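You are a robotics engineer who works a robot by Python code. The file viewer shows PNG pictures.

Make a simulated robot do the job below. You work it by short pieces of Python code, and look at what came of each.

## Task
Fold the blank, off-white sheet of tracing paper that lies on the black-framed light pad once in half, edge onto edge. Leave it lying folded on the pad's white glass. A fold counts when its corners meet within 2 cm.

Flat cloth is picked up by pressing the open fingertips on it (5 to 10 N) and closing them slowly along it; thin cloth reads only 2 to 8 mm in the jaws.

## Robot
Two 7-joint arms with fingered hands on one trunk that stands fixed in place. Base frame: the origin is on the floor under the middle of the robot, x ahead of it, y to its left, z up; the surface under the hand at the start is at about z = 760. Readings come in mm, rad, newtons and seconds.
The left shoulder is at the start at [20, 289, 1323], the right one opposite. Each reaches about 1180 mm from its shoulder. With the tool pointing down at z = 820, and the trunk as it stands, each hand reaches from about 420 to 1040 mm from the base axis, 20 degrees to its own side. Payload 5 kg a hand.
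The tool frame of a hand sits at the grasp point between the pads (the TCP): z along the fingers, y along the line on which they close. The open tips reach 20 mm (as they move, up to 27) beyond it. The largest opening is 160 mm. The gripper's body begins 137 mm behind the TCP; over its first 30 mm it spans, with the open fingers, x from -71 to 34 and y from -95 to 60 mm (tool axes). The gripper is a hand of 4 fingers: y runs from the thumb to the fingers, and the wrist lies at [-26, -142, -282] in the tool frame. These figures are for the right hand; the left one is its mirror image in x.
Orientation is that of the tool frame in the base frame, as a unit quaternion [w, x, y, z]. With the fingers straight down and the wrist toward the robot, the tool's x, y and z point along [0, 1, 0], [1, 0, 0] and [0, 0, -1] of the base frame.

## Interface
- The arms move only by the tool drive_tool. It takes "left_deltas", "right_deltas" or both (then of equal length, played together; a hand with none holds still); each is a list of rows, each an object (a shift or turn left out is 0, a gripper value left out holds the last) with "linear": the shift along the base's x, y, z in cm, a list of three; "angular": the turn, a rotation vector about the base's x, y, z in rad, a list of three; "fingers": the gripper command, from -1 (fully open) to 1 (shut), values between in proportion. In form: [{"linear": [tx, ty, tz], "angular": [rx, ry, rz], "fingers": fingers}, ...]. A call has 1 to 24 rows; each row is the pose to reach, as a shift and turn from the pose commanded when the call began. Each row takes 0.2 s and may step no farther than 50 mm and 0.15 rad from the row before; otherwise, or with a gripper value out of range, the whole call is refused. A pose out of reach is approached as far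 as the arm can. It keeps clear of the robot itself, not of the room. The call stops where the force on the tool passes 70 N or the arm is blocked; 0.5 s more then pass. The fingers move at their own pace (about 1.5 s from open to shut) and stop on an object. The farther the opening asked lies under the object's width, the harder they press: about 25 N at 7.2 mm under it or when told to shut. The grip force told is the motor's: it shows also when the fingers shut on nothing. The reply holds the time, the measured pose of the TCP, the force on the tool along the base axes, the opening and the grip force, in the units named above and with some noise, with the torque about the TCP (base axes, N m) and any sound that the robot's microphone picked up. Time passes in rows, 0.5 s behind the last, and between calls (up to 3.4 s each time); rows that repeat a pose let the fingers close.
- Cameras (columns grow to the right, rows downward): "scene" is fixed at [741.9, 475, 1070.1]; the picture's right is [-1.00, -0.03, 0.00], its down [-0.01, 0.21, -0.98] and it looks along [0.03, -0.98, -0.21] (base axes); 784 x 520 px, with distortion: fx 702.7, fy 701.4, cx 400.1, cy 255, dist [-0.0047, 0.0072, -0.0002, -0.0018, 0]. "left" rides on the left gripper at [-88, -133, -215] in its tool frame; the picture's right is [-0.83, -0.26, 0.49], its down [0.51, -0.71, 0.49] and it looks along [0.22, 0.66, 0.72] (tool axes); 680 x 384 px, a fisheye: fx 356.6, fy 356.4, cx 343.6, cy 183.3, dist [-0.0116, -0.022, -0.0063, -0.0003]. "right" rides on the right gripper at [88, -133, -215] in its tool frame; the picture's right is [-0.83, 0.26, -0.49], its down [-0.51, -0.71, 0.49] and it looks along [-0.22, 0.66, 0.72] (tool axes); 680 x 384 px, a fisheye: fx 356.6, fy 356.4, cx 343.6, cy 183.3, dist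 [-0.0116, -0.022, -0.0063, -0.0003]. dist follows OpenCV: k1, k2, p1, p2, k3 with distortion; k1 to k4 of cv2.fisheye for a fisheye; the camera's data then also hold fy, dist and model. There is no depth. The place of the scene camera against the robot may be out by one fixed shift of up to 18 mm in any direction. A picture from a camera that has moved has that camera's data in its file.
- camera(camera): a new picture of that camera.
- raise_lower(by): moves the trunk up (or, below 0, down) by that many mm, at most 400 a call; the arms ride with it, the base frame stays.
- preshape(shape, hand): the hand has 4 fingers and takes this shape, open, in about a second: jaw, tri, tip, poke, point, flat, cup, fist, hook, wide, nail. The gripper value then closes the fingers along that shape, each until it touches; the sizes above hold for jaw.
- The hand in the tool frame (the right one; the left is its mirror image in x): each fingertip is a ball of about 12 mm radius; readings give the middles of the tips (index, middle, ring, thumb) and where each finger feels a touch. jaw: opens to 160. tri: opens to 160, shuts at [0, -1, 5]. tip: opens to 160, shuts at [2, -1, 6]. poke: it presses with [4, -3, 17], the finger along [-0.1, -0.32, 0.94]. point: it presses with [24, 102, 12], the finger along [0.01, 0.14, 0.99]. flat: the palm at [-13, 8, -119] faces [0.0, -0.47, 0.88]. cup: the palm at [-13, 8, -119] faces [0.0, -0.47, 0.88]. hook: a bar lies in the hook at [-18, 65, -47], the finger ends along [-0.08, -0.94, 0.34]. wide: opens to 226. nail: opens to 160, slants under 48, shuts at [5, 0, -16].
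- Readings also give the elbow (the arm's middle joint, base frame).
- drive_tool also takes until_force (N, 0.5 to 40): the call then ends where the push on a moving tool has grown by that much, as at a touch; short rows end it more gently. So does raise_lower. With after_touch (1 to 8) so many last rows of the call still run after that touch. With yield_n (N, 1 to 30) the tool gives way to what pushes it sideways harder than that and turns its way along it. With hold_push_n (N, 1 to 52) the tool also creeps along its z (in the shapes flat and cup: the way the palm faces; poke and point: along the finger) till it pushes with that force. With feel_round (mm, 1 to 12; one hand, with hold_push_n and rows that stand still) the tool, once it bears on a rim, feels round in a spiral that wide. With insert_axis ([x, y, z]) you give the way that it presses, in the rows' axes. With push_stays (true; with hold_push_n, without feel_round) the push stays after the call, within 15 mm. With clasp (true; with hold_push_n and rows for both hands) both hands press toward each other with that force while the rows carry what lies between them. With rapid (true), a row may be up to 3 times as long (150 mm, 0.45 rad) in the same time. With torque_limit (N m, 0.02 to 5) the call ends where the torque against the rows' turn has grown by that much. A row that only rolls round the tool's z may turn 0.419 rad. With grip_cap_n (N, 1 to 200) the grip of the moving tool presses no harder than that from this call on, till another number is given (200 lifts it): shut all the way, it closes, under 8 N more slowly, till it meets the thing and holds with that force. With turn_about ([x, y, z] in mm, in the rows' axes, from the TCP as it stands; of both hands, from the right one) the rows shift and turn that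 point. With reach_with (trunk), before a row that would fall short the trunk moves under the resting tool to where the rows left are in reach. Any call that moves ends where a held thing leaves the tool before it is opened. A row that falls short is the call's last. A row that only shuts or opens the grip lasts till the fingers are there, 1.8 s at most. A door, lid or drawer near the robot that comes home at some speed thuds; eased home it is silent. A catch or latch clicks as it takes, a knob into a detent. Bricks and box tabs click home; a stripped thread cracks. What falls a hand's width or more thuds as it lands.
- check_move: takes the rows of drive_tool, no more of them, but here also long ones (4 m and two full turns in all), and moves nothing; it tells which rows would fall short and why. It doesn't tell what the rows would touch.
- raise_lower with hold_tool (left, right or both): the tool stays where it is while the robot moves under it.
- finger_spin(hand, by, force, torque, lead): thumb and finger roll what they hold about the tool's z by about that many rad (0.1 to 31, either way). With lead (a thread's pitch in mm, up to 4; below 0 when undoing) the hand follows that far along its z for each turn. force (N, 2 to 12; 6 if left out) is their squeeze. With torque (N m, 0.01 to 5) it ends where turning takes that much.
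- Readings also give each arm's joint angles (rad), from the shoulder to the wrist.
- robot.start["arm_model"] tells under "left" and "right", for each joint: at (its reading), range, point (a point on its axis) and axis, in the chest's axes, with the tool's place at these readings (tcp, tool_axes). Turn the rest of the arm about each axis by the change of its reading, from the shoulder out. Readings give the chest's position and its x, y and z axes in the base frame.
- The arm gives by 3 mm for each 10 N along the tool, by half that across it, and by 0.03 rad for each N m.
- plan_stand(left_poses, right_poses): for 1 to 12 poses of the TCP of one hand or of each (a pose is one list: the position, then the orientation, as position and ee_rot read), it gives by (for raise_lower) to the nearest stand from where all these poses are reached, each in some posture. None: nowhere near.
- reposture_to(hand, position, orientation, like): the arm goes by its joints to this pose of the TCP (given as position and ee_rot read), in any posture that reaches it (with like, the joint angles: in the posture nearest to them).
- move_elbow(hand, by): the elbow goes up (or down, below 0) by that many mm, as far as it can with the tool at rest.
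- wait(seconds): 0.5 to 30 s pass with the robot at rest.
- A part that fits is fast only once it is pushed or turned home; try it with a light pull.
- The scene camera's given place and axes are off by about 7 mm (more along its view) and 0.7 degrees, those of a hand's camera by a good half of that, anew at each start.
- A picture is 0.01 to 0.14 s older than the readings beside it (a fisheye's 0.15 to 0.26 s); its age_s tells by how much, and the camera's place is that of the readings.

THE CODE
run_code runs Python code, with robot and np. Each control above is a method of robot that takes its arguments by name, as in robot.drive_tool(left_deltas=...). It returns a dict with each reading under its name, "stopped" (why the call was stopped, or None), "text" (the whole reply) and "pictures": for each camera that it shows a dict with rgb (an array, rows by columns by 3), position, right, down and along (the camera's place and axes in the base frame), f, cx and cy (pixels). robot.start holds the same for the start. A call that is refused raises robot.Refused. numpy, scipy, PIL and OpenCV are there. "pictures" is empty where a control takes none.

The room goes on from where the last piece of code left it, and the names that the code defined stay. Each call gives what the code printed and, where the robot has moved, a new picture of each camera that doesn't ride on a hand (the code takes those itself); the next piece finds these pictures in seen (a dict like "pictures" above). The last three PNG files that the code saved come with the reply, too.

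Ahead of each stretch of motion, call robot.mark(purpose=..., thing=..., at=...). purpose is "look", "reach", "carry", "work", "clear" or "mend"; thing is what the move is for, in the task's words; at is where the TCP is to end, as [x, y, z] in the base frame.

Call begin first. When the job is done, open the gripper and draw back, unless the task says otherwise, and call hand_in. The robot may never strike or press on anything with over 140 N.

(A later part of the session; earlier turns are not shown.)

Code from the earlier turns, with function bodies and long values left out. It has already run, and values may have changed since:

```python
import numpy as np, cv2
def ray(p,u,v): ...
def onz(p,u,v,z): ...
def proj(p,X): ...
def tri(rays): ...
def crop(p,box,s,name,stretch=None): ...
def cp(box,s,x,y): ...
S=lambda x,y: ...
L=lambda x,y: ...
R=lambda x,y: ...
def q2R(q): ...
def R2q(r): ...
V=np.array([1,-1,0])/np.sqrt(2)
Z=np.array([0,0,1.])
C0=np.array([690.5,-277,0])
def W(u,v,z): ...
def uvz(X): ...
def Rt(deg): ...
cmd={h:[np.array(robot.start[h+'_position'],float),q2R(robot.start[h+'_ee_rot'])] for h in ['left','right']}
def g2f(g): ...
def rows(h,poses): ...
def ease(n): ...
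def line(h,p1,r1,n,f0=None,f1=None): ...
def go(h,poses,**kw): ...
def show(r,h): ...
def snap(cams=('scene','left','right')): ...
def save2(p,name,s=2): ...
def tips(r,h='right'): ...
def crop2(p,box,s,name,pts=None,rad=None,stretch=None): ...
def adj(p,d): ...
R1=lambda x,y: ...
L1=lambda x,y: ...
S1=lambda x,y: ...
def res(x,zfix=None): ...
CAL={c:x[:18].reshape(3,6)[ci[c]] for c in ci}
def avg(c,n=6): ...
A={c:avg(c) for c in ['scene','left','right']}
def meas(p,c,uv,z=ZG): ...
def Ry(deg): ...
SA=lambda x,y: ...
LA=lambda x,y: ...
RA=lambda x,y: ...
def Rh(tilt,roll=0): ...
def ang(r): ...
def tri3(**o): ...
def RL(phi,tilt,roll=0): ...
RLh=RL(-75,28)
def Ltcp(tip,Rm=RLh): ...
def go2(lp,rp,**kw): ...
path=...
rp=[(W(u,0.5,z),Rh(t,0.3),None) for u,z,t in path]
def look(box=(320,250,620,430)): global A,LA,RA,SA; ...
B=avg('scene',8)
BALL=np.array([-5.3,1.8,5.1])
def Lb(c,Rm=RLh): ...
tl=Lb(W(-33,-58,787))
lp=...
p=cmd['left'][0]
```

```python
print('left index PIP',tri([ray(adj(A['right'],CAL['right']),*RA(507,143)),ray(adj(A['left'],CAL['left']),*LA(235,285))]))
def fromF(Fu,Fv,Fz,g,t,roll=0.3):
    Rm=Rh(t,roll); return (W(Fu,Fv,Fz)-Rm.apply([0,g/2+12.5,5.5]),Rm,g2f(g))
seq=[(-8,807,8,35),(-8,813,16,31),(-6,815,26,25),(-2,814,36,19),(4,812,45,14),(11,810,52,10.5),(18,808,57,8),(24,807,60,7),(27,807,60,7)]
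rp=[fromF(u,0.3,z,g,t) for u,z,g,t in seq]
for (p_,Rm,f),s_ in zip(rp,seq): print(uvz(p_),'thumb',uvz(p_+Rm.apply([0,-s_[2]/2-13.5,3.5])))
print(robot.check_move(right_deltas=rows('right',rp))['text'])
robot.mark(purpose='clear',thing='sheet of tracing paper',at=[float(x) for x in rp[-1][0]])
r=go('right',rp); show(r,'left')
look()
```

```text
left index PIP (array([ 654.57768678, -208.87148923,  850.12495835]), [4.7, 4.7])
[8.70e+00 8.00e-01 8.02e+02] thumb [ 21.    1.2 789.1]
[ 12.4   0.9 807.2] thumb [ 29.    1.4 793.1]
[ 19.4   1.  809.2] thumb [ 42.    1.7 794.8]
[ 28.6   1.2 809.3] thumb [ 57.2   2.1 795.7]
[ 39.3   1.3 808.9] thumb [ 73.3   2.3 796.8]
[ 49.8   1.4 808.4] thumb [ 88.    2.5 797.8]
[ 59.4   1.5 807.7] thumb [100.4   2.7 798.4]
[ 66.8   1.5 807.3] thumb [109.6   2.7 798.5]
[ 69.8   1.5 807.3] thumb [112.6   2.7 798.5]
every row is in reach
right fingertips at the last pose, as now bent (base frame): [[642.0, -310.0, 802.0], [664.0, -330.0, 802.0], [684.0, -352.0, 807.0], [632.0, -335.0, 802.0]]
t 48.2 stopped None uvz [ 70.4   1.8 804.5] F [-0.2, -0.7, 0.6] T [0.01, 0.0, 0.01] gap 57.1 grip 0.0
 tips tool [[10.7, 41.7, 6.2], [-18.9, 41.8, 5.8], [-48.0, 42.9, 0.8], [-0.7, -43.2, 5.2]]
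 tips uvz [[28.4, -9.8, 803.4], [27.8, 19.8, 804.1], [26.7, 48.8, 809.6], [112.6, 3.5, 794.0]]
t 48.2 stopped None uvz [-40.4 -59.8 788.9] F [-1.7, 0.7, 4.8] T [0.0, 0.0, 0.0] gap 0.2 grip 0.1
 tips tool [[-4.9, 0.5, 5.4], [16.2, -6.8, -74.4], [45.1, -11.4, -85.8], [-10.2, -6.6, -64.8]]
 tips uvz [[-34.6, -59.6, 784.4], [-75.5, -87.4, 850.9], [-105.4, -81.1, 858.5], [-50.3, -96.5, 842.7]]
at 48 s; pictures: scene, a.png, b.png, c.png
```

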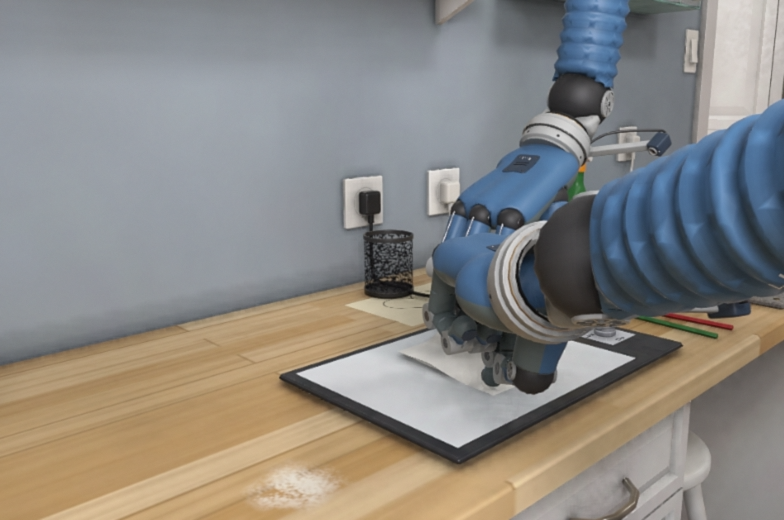

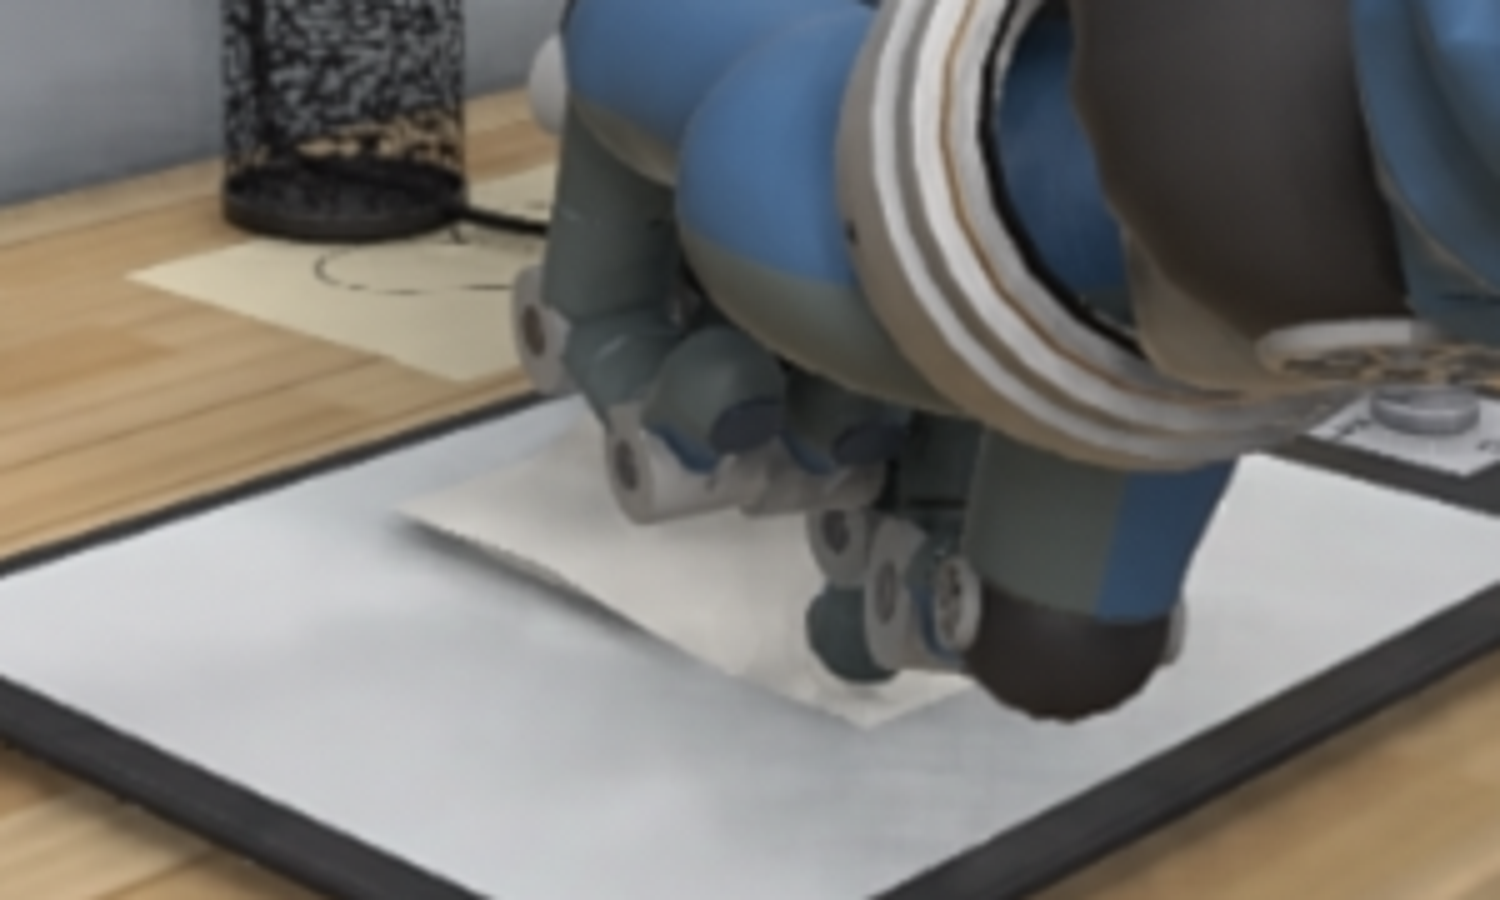

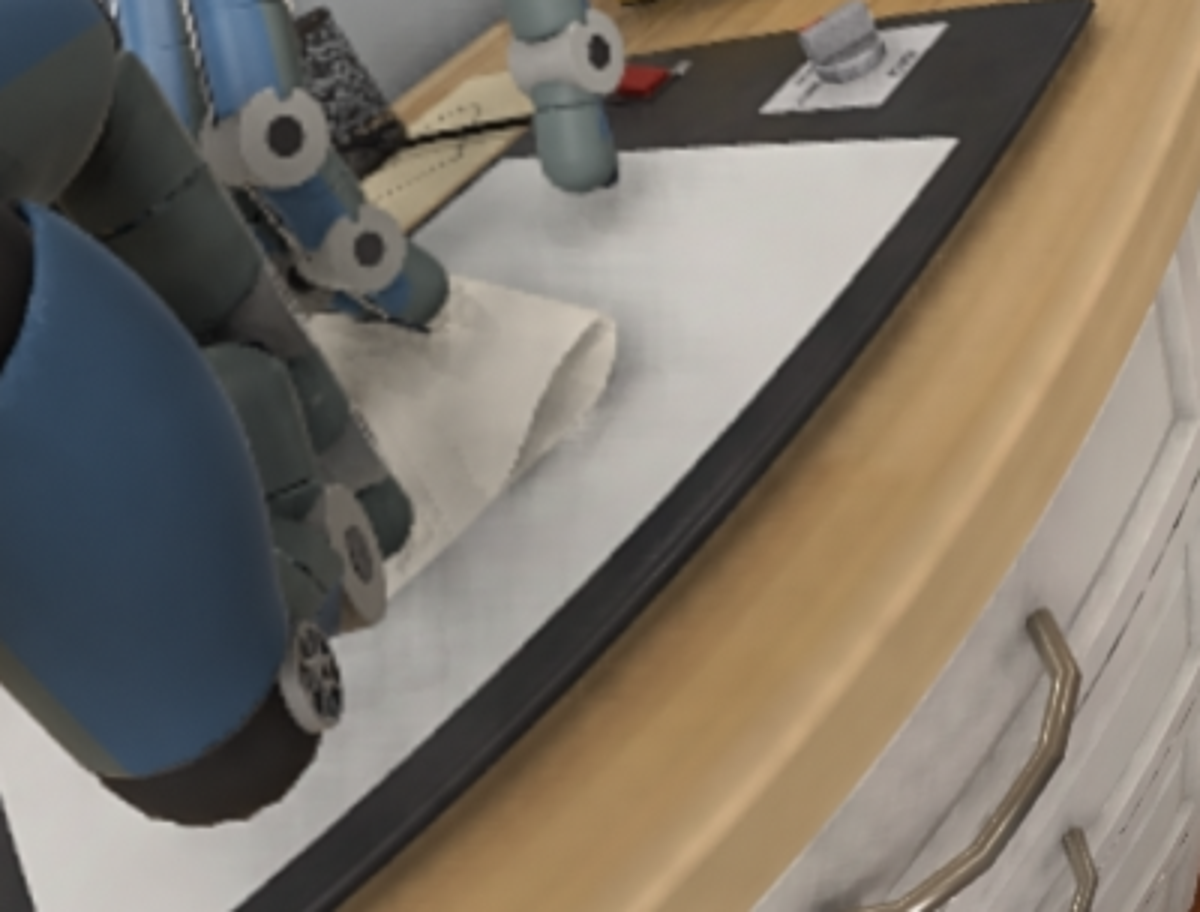

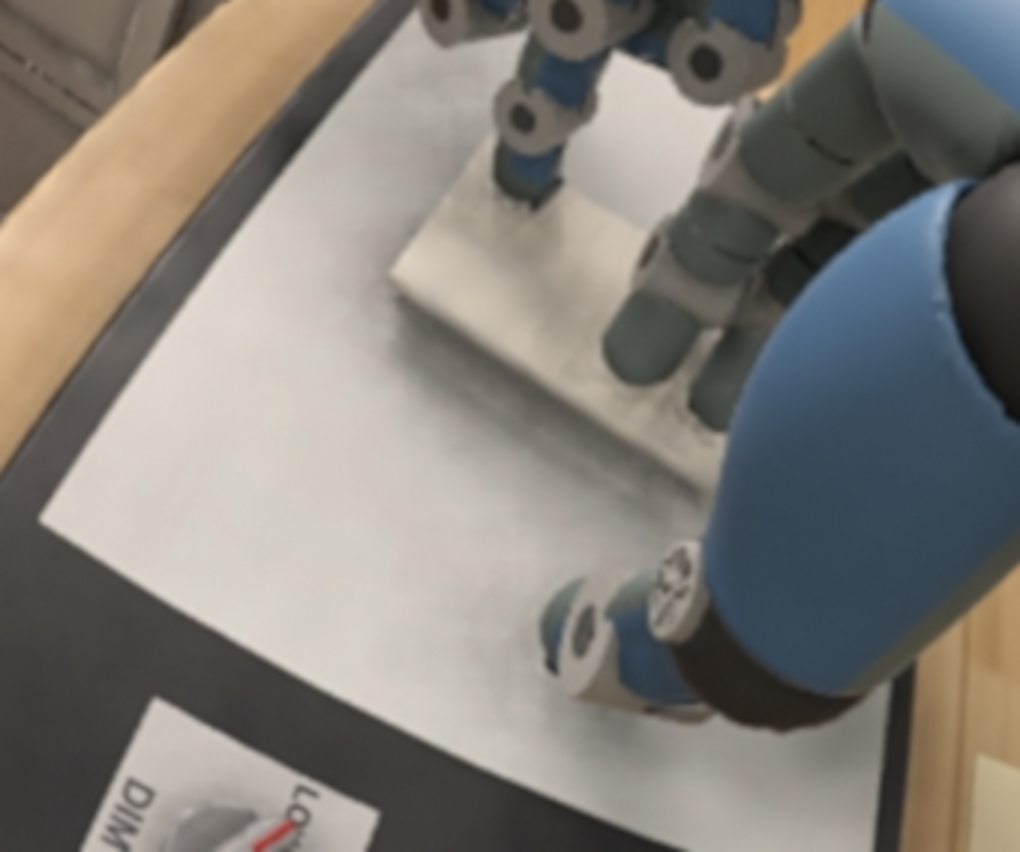

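```python
print('apex near',tri3(left=(610,320),right=(392,275)))
for z in (780,790,797):
    print(z,'fold pts right',[uvz(meas(A['right'],'right',RA(*xy),z)).tolist() for xy in [(397,292),(550,392),(705,495)]])
    print(z,'fold pts left',[uvz(meas(A['left'],'left',LA(*xy),z)).tolist() for xy in [(605,313),(455,276)]])
print('far corner',[uvz(meas(A['scene'],'scene',SA(392,510),z)).tolist() for z in (775,780,785)])
B=avg('left',8); crop2(B,(330,150,460,300),8,'a.png',stretch=(90,215))
B=avg('scene',8); crop2(B,(385,325,545,405),9,'b.png',stretch=(110,225))
B=avg('right',8); crop2(B,(245,135,385,285),7,'c.png',stretch=(70,215))
```

```text
apex near (array([ 46.3, -80.1, 788.6]), [1.2, 1.2])
780 fold pts right [[41.7, -75.5, 780.0], [44.3, -24.7, 780.0], [49.0, 29.5, 780.0]]
780 fold pts left [[57.1, -62.6, 780.0], [65.4, 29.9, 780.0]]
790 fold pts right [[50.5, -75.9, 790.0], [53.0, -27.4, 790.0], [57.5, 24.4, 790.0]]
790 fold pts left [[47.1, -80.1, 790.0], [54.8, 5.4, 790.0]]
797 fold pts right [[56.7, -76.2, 797.0], [59.1, -29.3, 797.0], [63.4, 20.8, 797.0]]
797 fold pts left [[40.2, -92.3, 797.0], [47.4, -11.7, 797.0]]
far corner [[-35.5, 81.4, 775.0], [-44.8, 71.6, 780.0], [-54.2, 61.8, 785.0]]
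at 48 s; pictures: a.png, b.png, c.png
```

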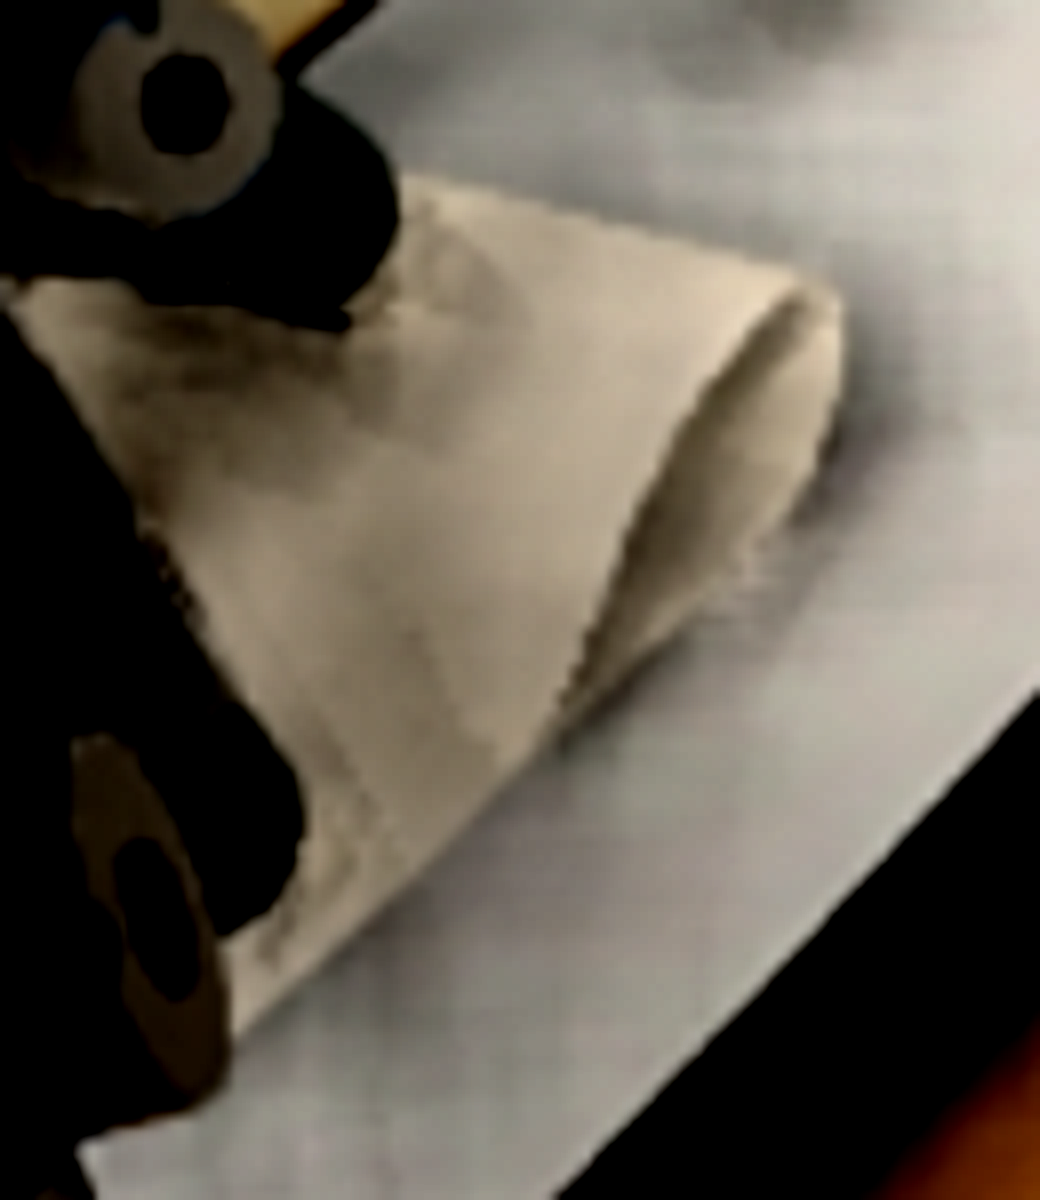

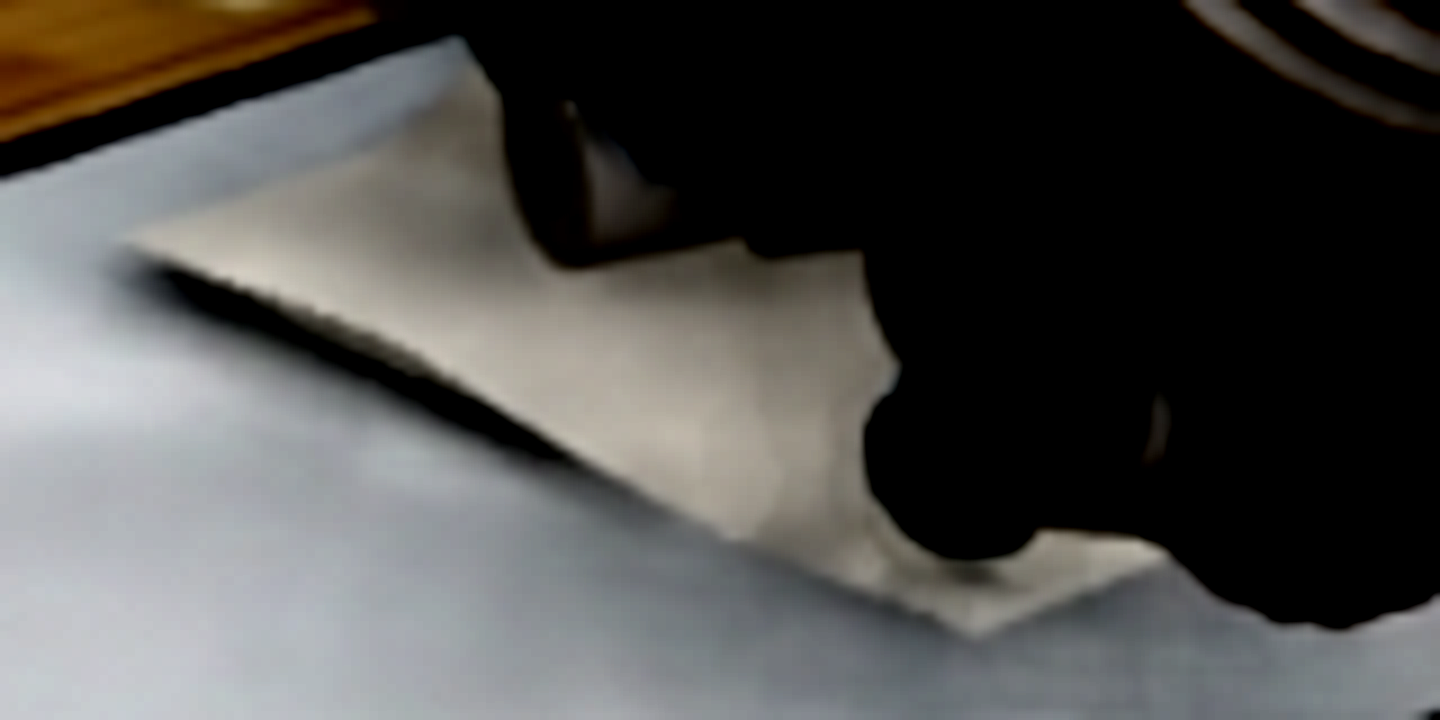

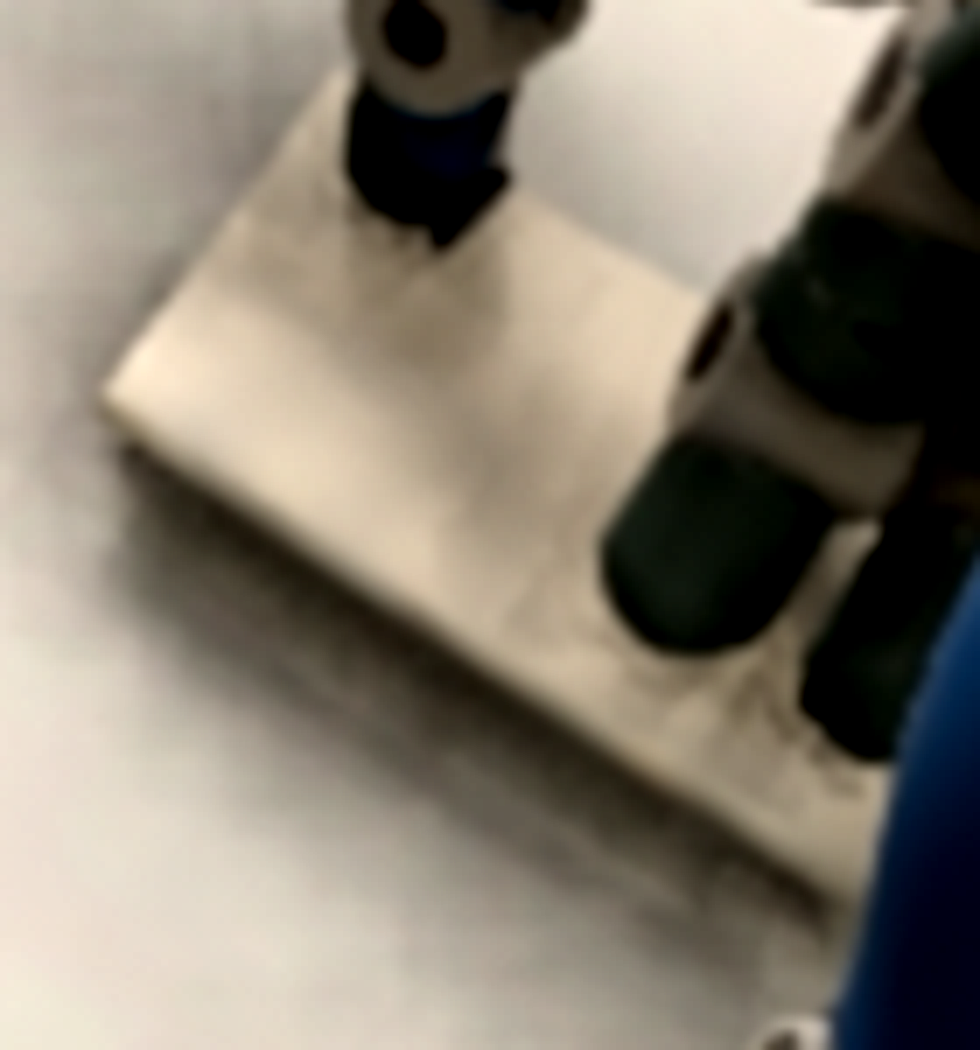

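```python
def PF(Fu,Fv,Fz,t=-3,roll=-0.7): return fromF(Fu,Fv,Fz,60,t,roll)
rp=[PF(28,0.3,813,5,0.2),PF(34,0.3,816,2,0),PF(40,0.3,814,-1,-0.4),PF(43,0.3,808,-3),PF(43,0.3,801),PF(43,0.3,795)]
robot.mark(purpose='work',thing='sheet of tracing paper',at=[float(x) for x in PF(43,0.3,787)[0]])
print(robot.check_move(right_deltas=rows('right',rp))['text'])
r=go('right',rp)
p,Rm=cmd['right']
r=go('right',[(p-Z*d,Rm,None) for d in (2,3.5,4.5,5,5,5,5)],hold_push_n=7); ang(r); show(r,'left')
cmd['right'][1]=Rm
look()
```

```text
every row is in reach
right fingertips at the last pose, as now bent (base frame): [[651.0, -301.0, 793.0], [672.0, -321.0, 793.0], [694.0, -340.0, 797.0], [601.0, -370.0, 798.0]]
t 49.9 stopped None uvz [ 8.680e+01 -2.000e-01  8.002e+02] F [-0.4, -1.1, 1.9] T [0.02, -0.05, 0.01] gap 58.2 grip 0.0
 tips tool [[10.8, 40.5, 5.8], [-19.5, 40.6, 5.7], [-48.0, 42.9, 0.8], [-0.7, -43.2, 5.2]]
 tips uvz [[46.9, -12.3, 792.5], [45.9, 18.0, 792.4], [42.5, 46.4, 796.9], [130.1, 1.8, 797.1]]
t 52.3 stopped None uvz [ 85.1   1.  795.2] F [0.3, -0.3, 4.7] T [0.16, -0.13, 0.01] gap 58.9 grip 0.1
 tips tool [[11.6, 41.7, 5.7], [-20.1, 42.6, 5.3], [-48.0, 42.9, 0.8], [-0.7, -43.2, 5.2]]
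 tips uvz [[44.1, -11.9, 787.8], [42.2, 19.8, 787.9], [40.9, 47.7, 792.2], [128.5, 2.9, 791.8]]
  | left_mean force: [-0.86, -1.15, 3.74]
  | right_mean force: [-0.36, -0.16, 4.28]
  | right_touch: [[17.3, 44.8, 20.5], -, -, -]
tilt -2.44 roll -0.45 | torque V 0.205 U -0.021 | force U 0.4 V -0.1 Z 4.3
t 52.3 stopped None uvz [-38.4 -60.  787.9] F [-1.5, 0.5, 4.2] T [-0.07, 0.05, -0.02] gap 0.2 grip 0.1
 tips tool [[-5.1, 1.4, 4.9], [16.2, -6.8, -74.4], [45.1, -11.4, -85.8], [-10.2, -6.6, -64.8]]
 tips uvz [[-32.2, -59.5, 784.3], [-73.6, -87.7, 849.9], [-103.4, -81.4, 857.5], [-48.3, -96.8, 841.7]]
  | left_mean force: [-0.86, -1.15, 3.74]
  | right_mean force: [-0.36, -0.16, 4.28]
  | right_touch: [[17.3, 44.8, 20.5], -, -, -]
at 52 s; pictures: scene, a.png, b.png, c.png
```

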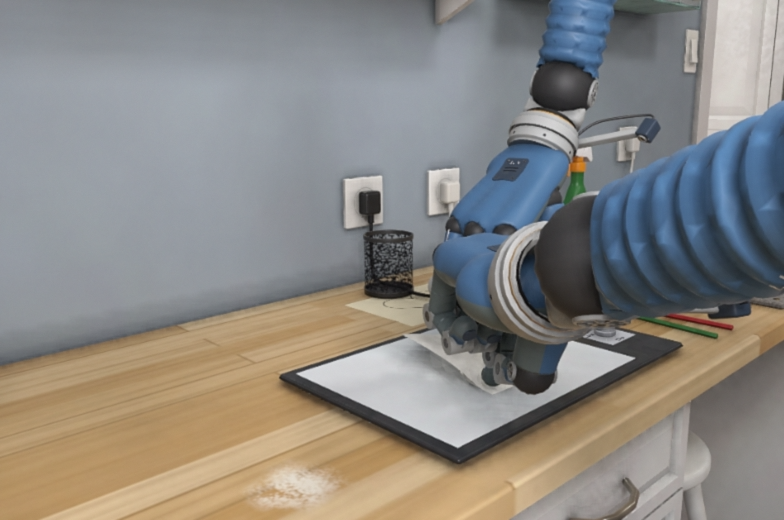

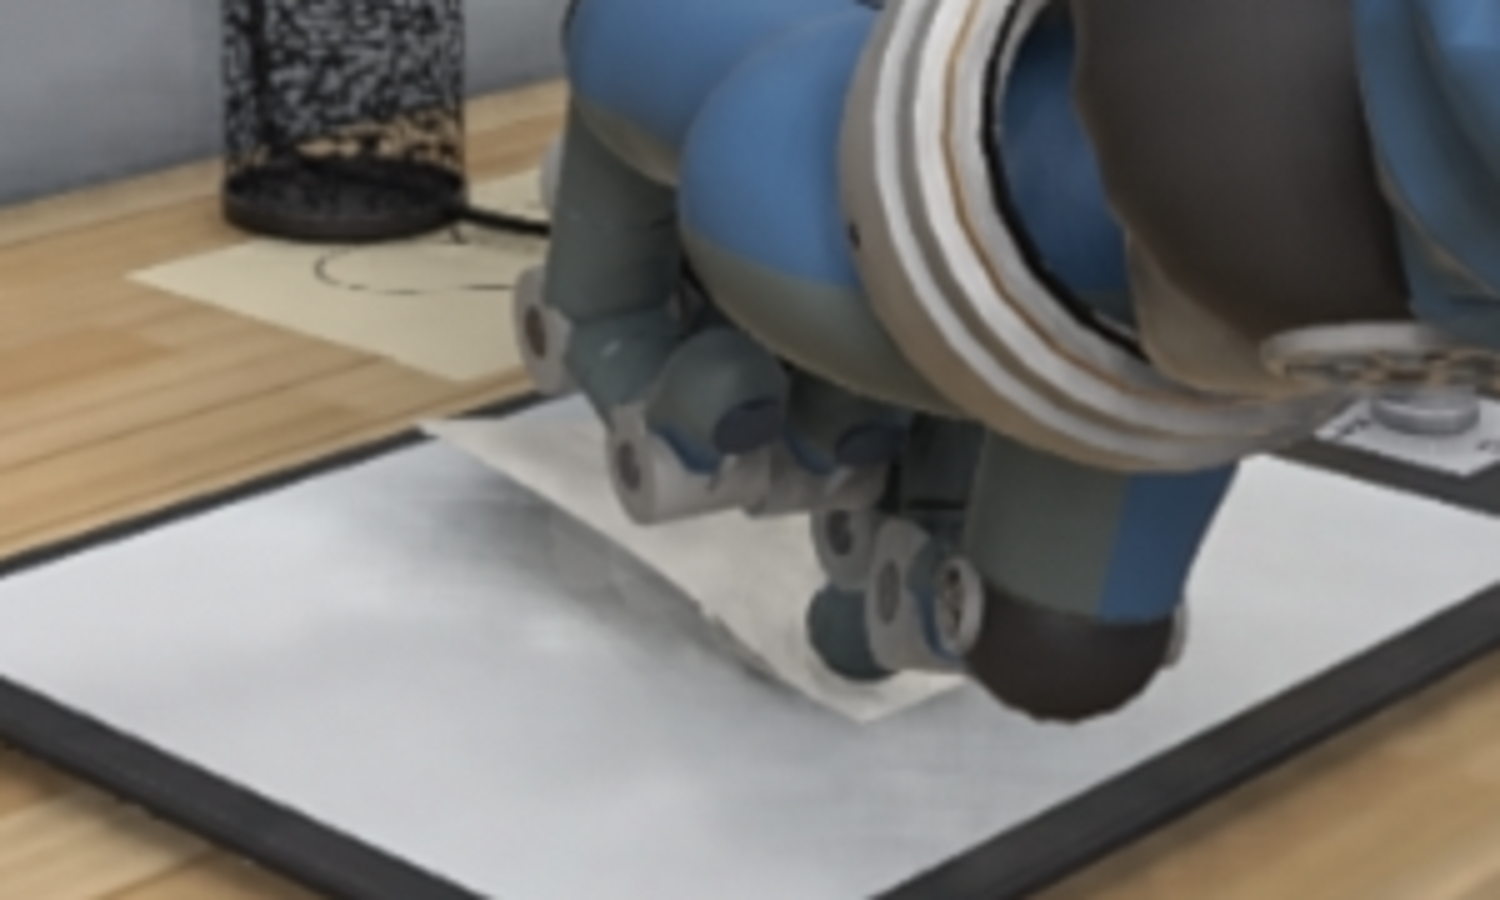

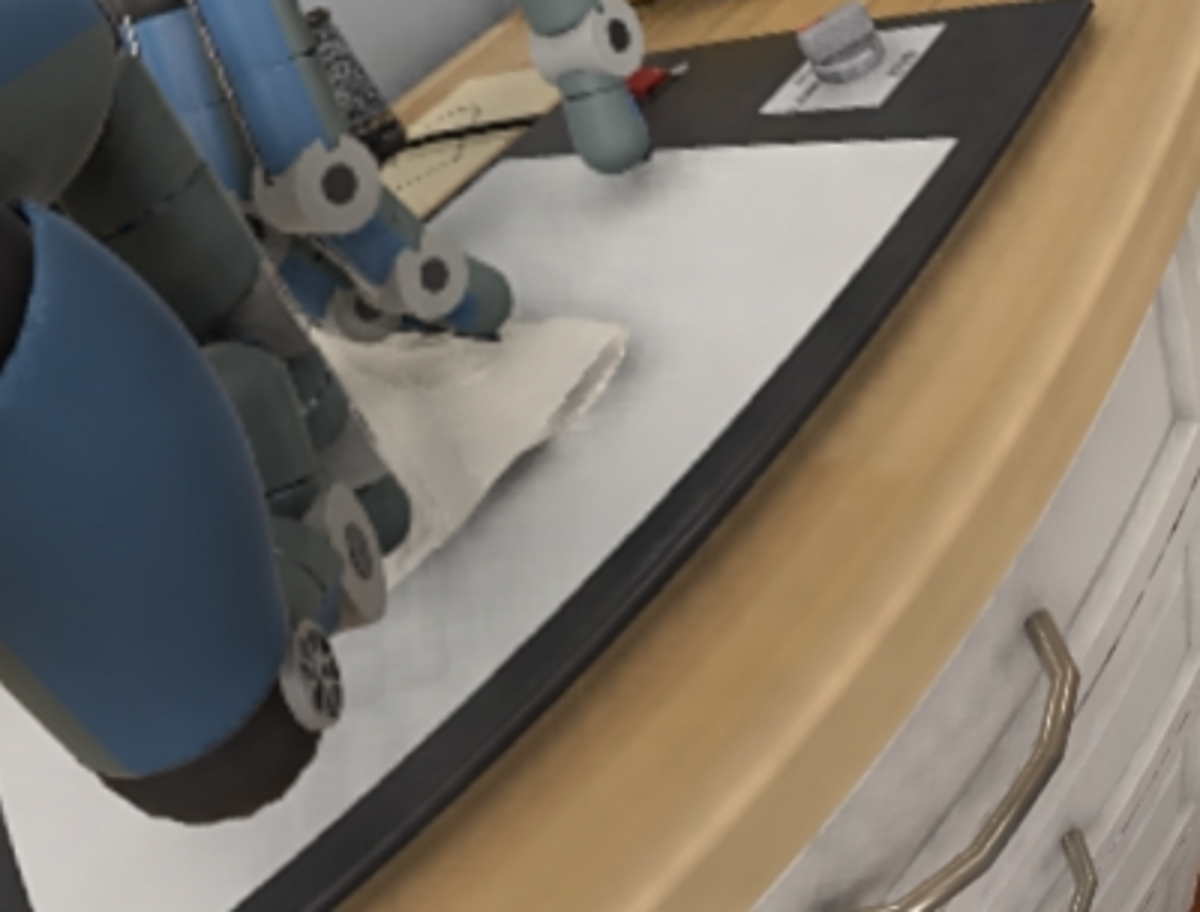

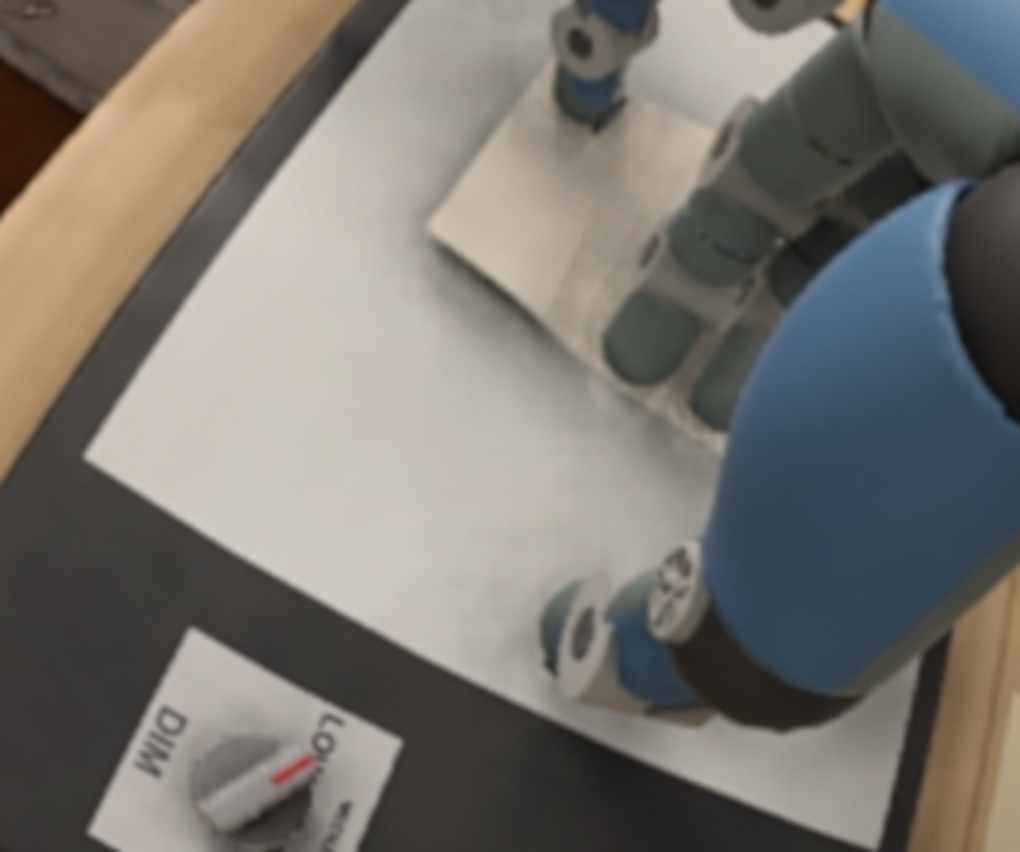

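```python
rp=[PF(43,0.3,794),PF(43,-2,803),PF(42.5,-12,809),PF(42,-28,811),PF(41.5,-42,810),PF(41,-47,809)]
robot.mark(purpose='work',thing='sheet of tracing paper',at=[float(x) for x in PF(41,-47,787)[0]])
print(robot.check_move(right_deltas=rows('right',rp+[PF(41,-47,788)]))['text'])
r=go('right',rp); show(r,'left')
look()
```

```text
every row is in reach
right fingertips at the last pose, as now bent (base frame): [[619.0, -266.0, 785.0], [641.0, -288.0, 785.0], [663.0, -306.0, 790.0], [569.0, -336.0, 790.0]]
t 54.8 stopped None uvz [ 84.3 -46.  814.9] F [0.0, 0.4, 0.4] T [-0.02, 0.02, 0.02] gap 59.3 grip 0.0
 tips tool [[11.6, 41.7, 5.7], [-20.1, 42.6, 5.3], [-48.0, 42.9, 0.8], [-0.7, -43.2, 5.2]]
 tips uvz [[43.3, -58.7, 807.1], [41.5, -27.1, 807.2], [40.2, 0.8, 811.5], [127.7, -44.1, 812.0]]
t 54.8 stopped None uvz [-39.  -60.5 787.6] F [-1.5, 0.9, 3.3] T [-0.04, 0.02, -0.01] gap 0.2 grip 0.1
 tips tool [[-4.5, 2.1, 6.0], [16.2, -6.8, -74.4], [45.1, -11.4, -85.8], [-9.6, -5.0, -65.1]]
 tips uvz [[-32.7, -58.7, 783.4], [-74.3, -87.9, 849.7], [-104.1, -81.6, 857.3], [-48.9, -95.7, 842.5]]
at 55 s; pictures: scene, a.png, b.png, c.png
```

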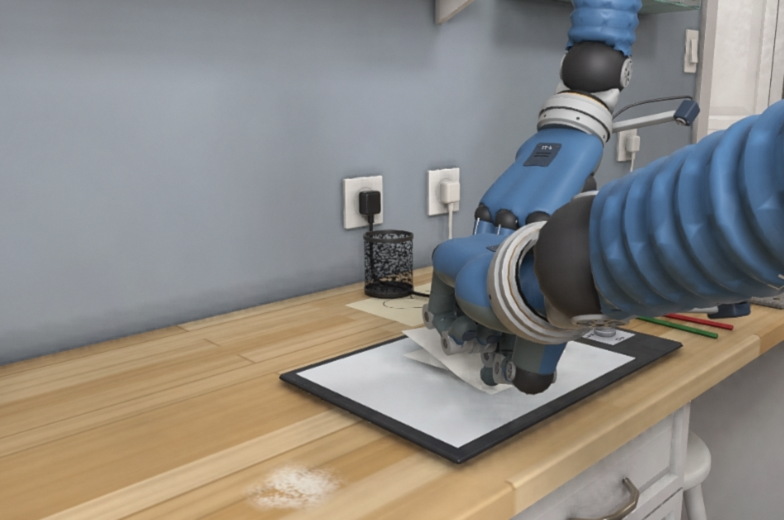

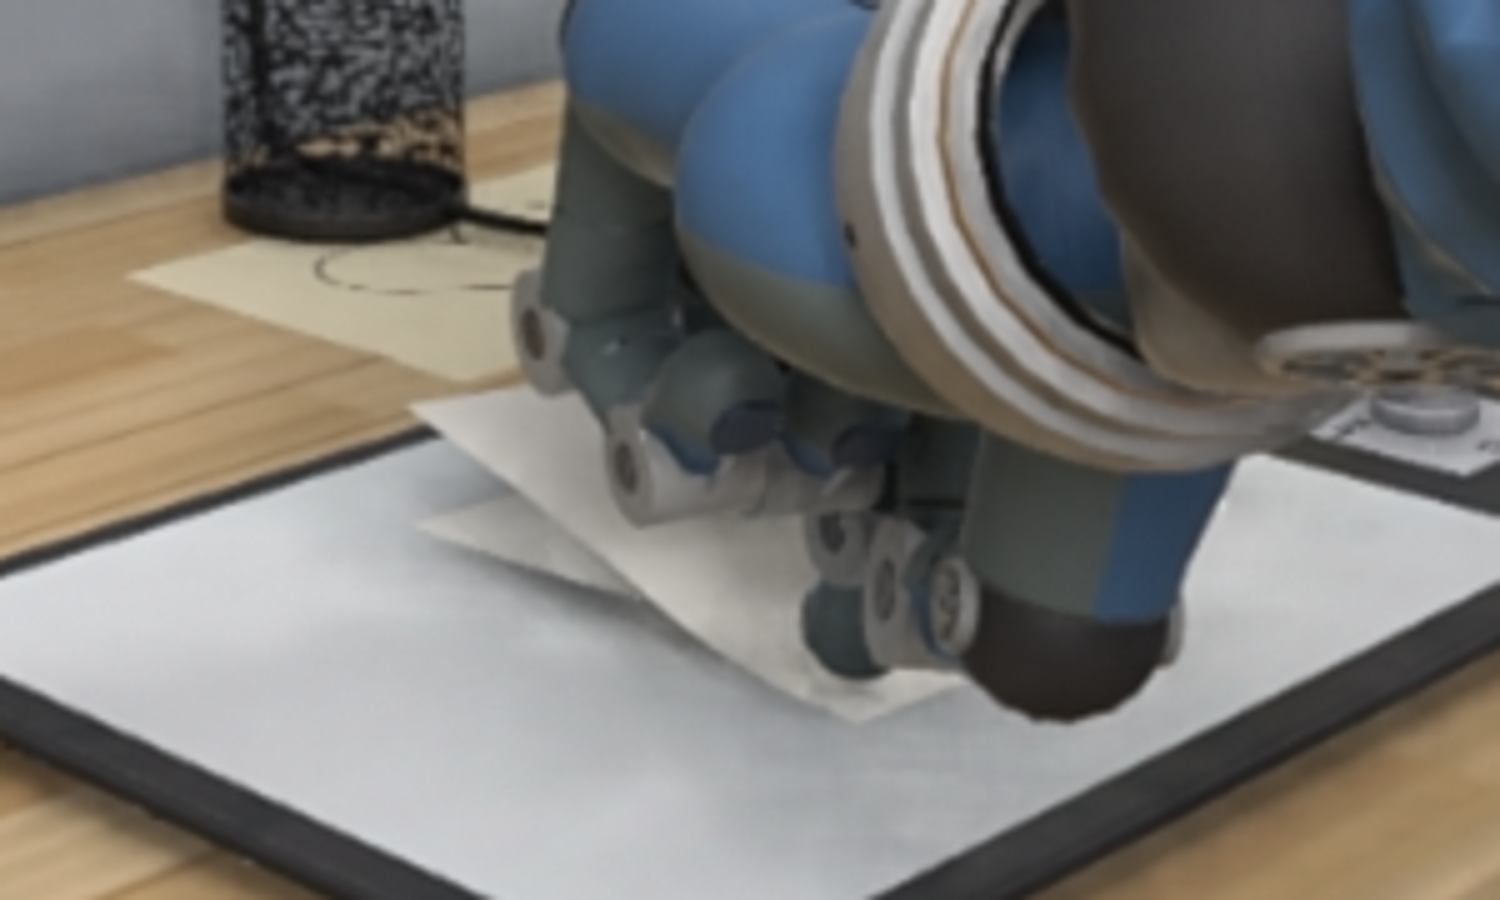

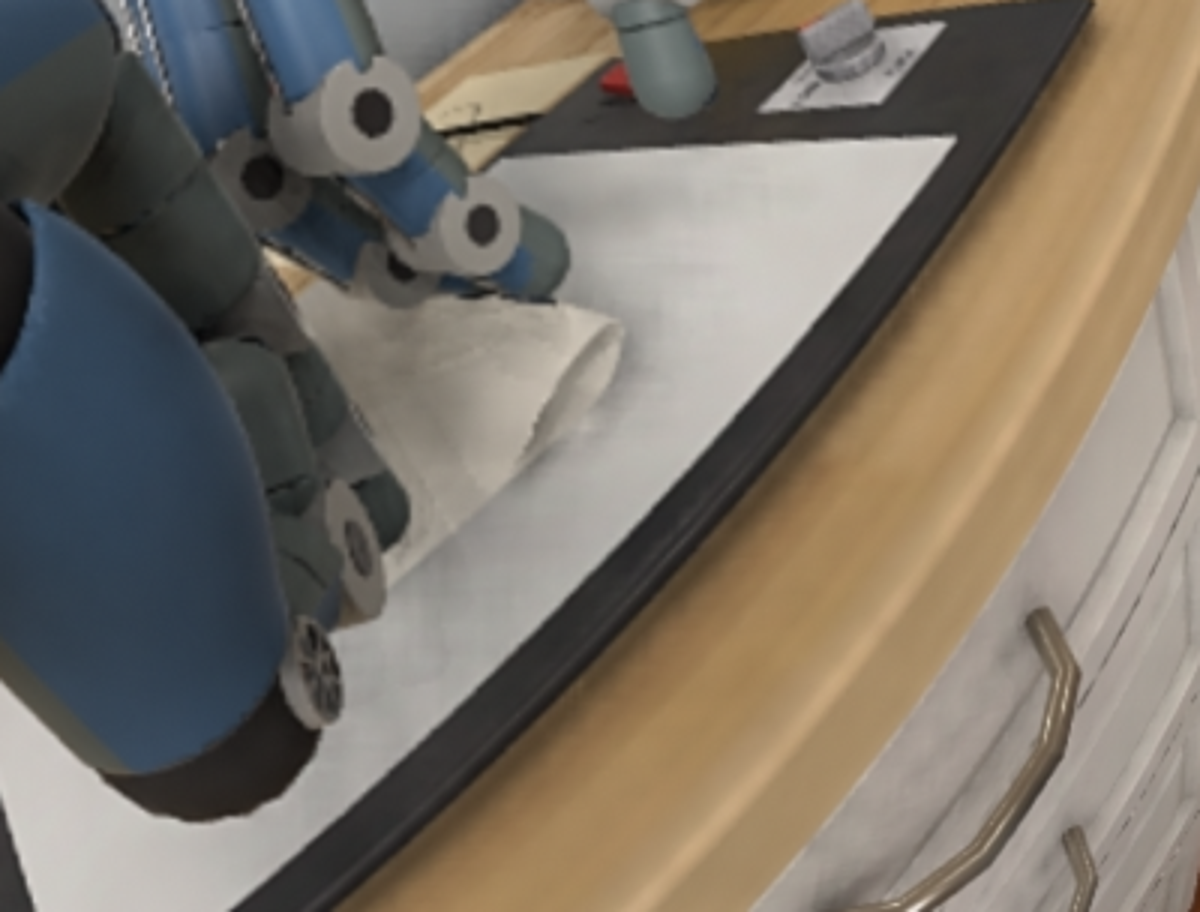

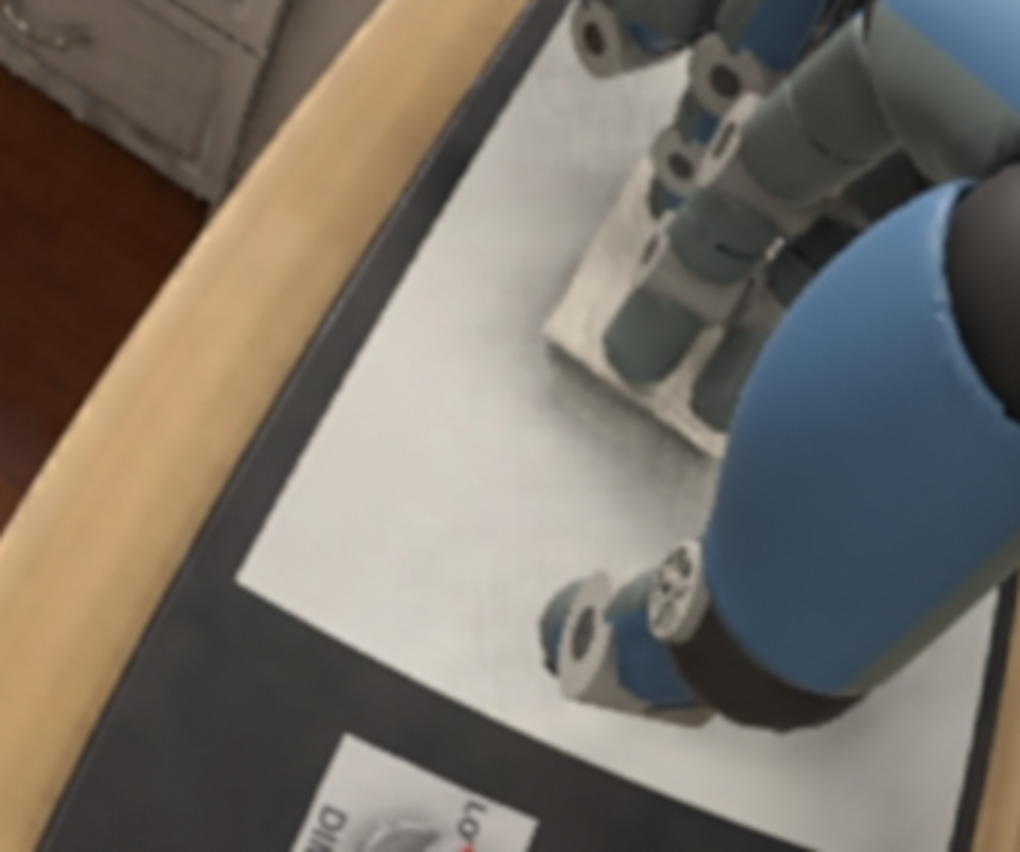

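```python
print('apex near',tri3(left=(618,322),right=(545,331)))
for z in (778,785):
    print(z,'fold pts right',[uvz(meas(A['right'],'right',RA(*xy),z)).tolist() for xy in [(550,343),(640,405),(712,456)]])
for nm,xy in dict(top=(409,404),bottom=(411,526)).items():
    o,d=ray(adj(A['scene'],CAL['scene']),*SA(*xy))
    for v in (68,73): 
        t=(v-(o-C0)@V)/(d@V); print(nm,uvz(o+d*t))
B=avg('left',8); crop2(B,(310,150,460,300),7,'a.png',stretch=(90,215))
B=avg('scene',8); crop2(B,(385,315,545,405),9,'b.png',stretch=(110,225))
B=avg('right',8); crop2(B,(295,135,385,275),7,'c.png',stretch=(70,215))
```

```text
apex near (array([ 46.6, -82.5, 786.9]), [0.1, 0.1])
778 fold pts right [[43.4, -77.9, 778.0], [46.2, -45.2, 778.0], [49.2, -18.0, 778.0]]
785 fold pts right [[47.9, -79.3, 785.0], [50.6, -47.5, 785.0], [53.6, -20.9, 785.0]]
top [-42.7  68.  806.3]
top [-37.8  73.  803.9]
bottom [-42.2  68.  776.3]
bottom [-37.4  73.  773.7]
at 55 s; pictures: a.png, b.png, c.png
```

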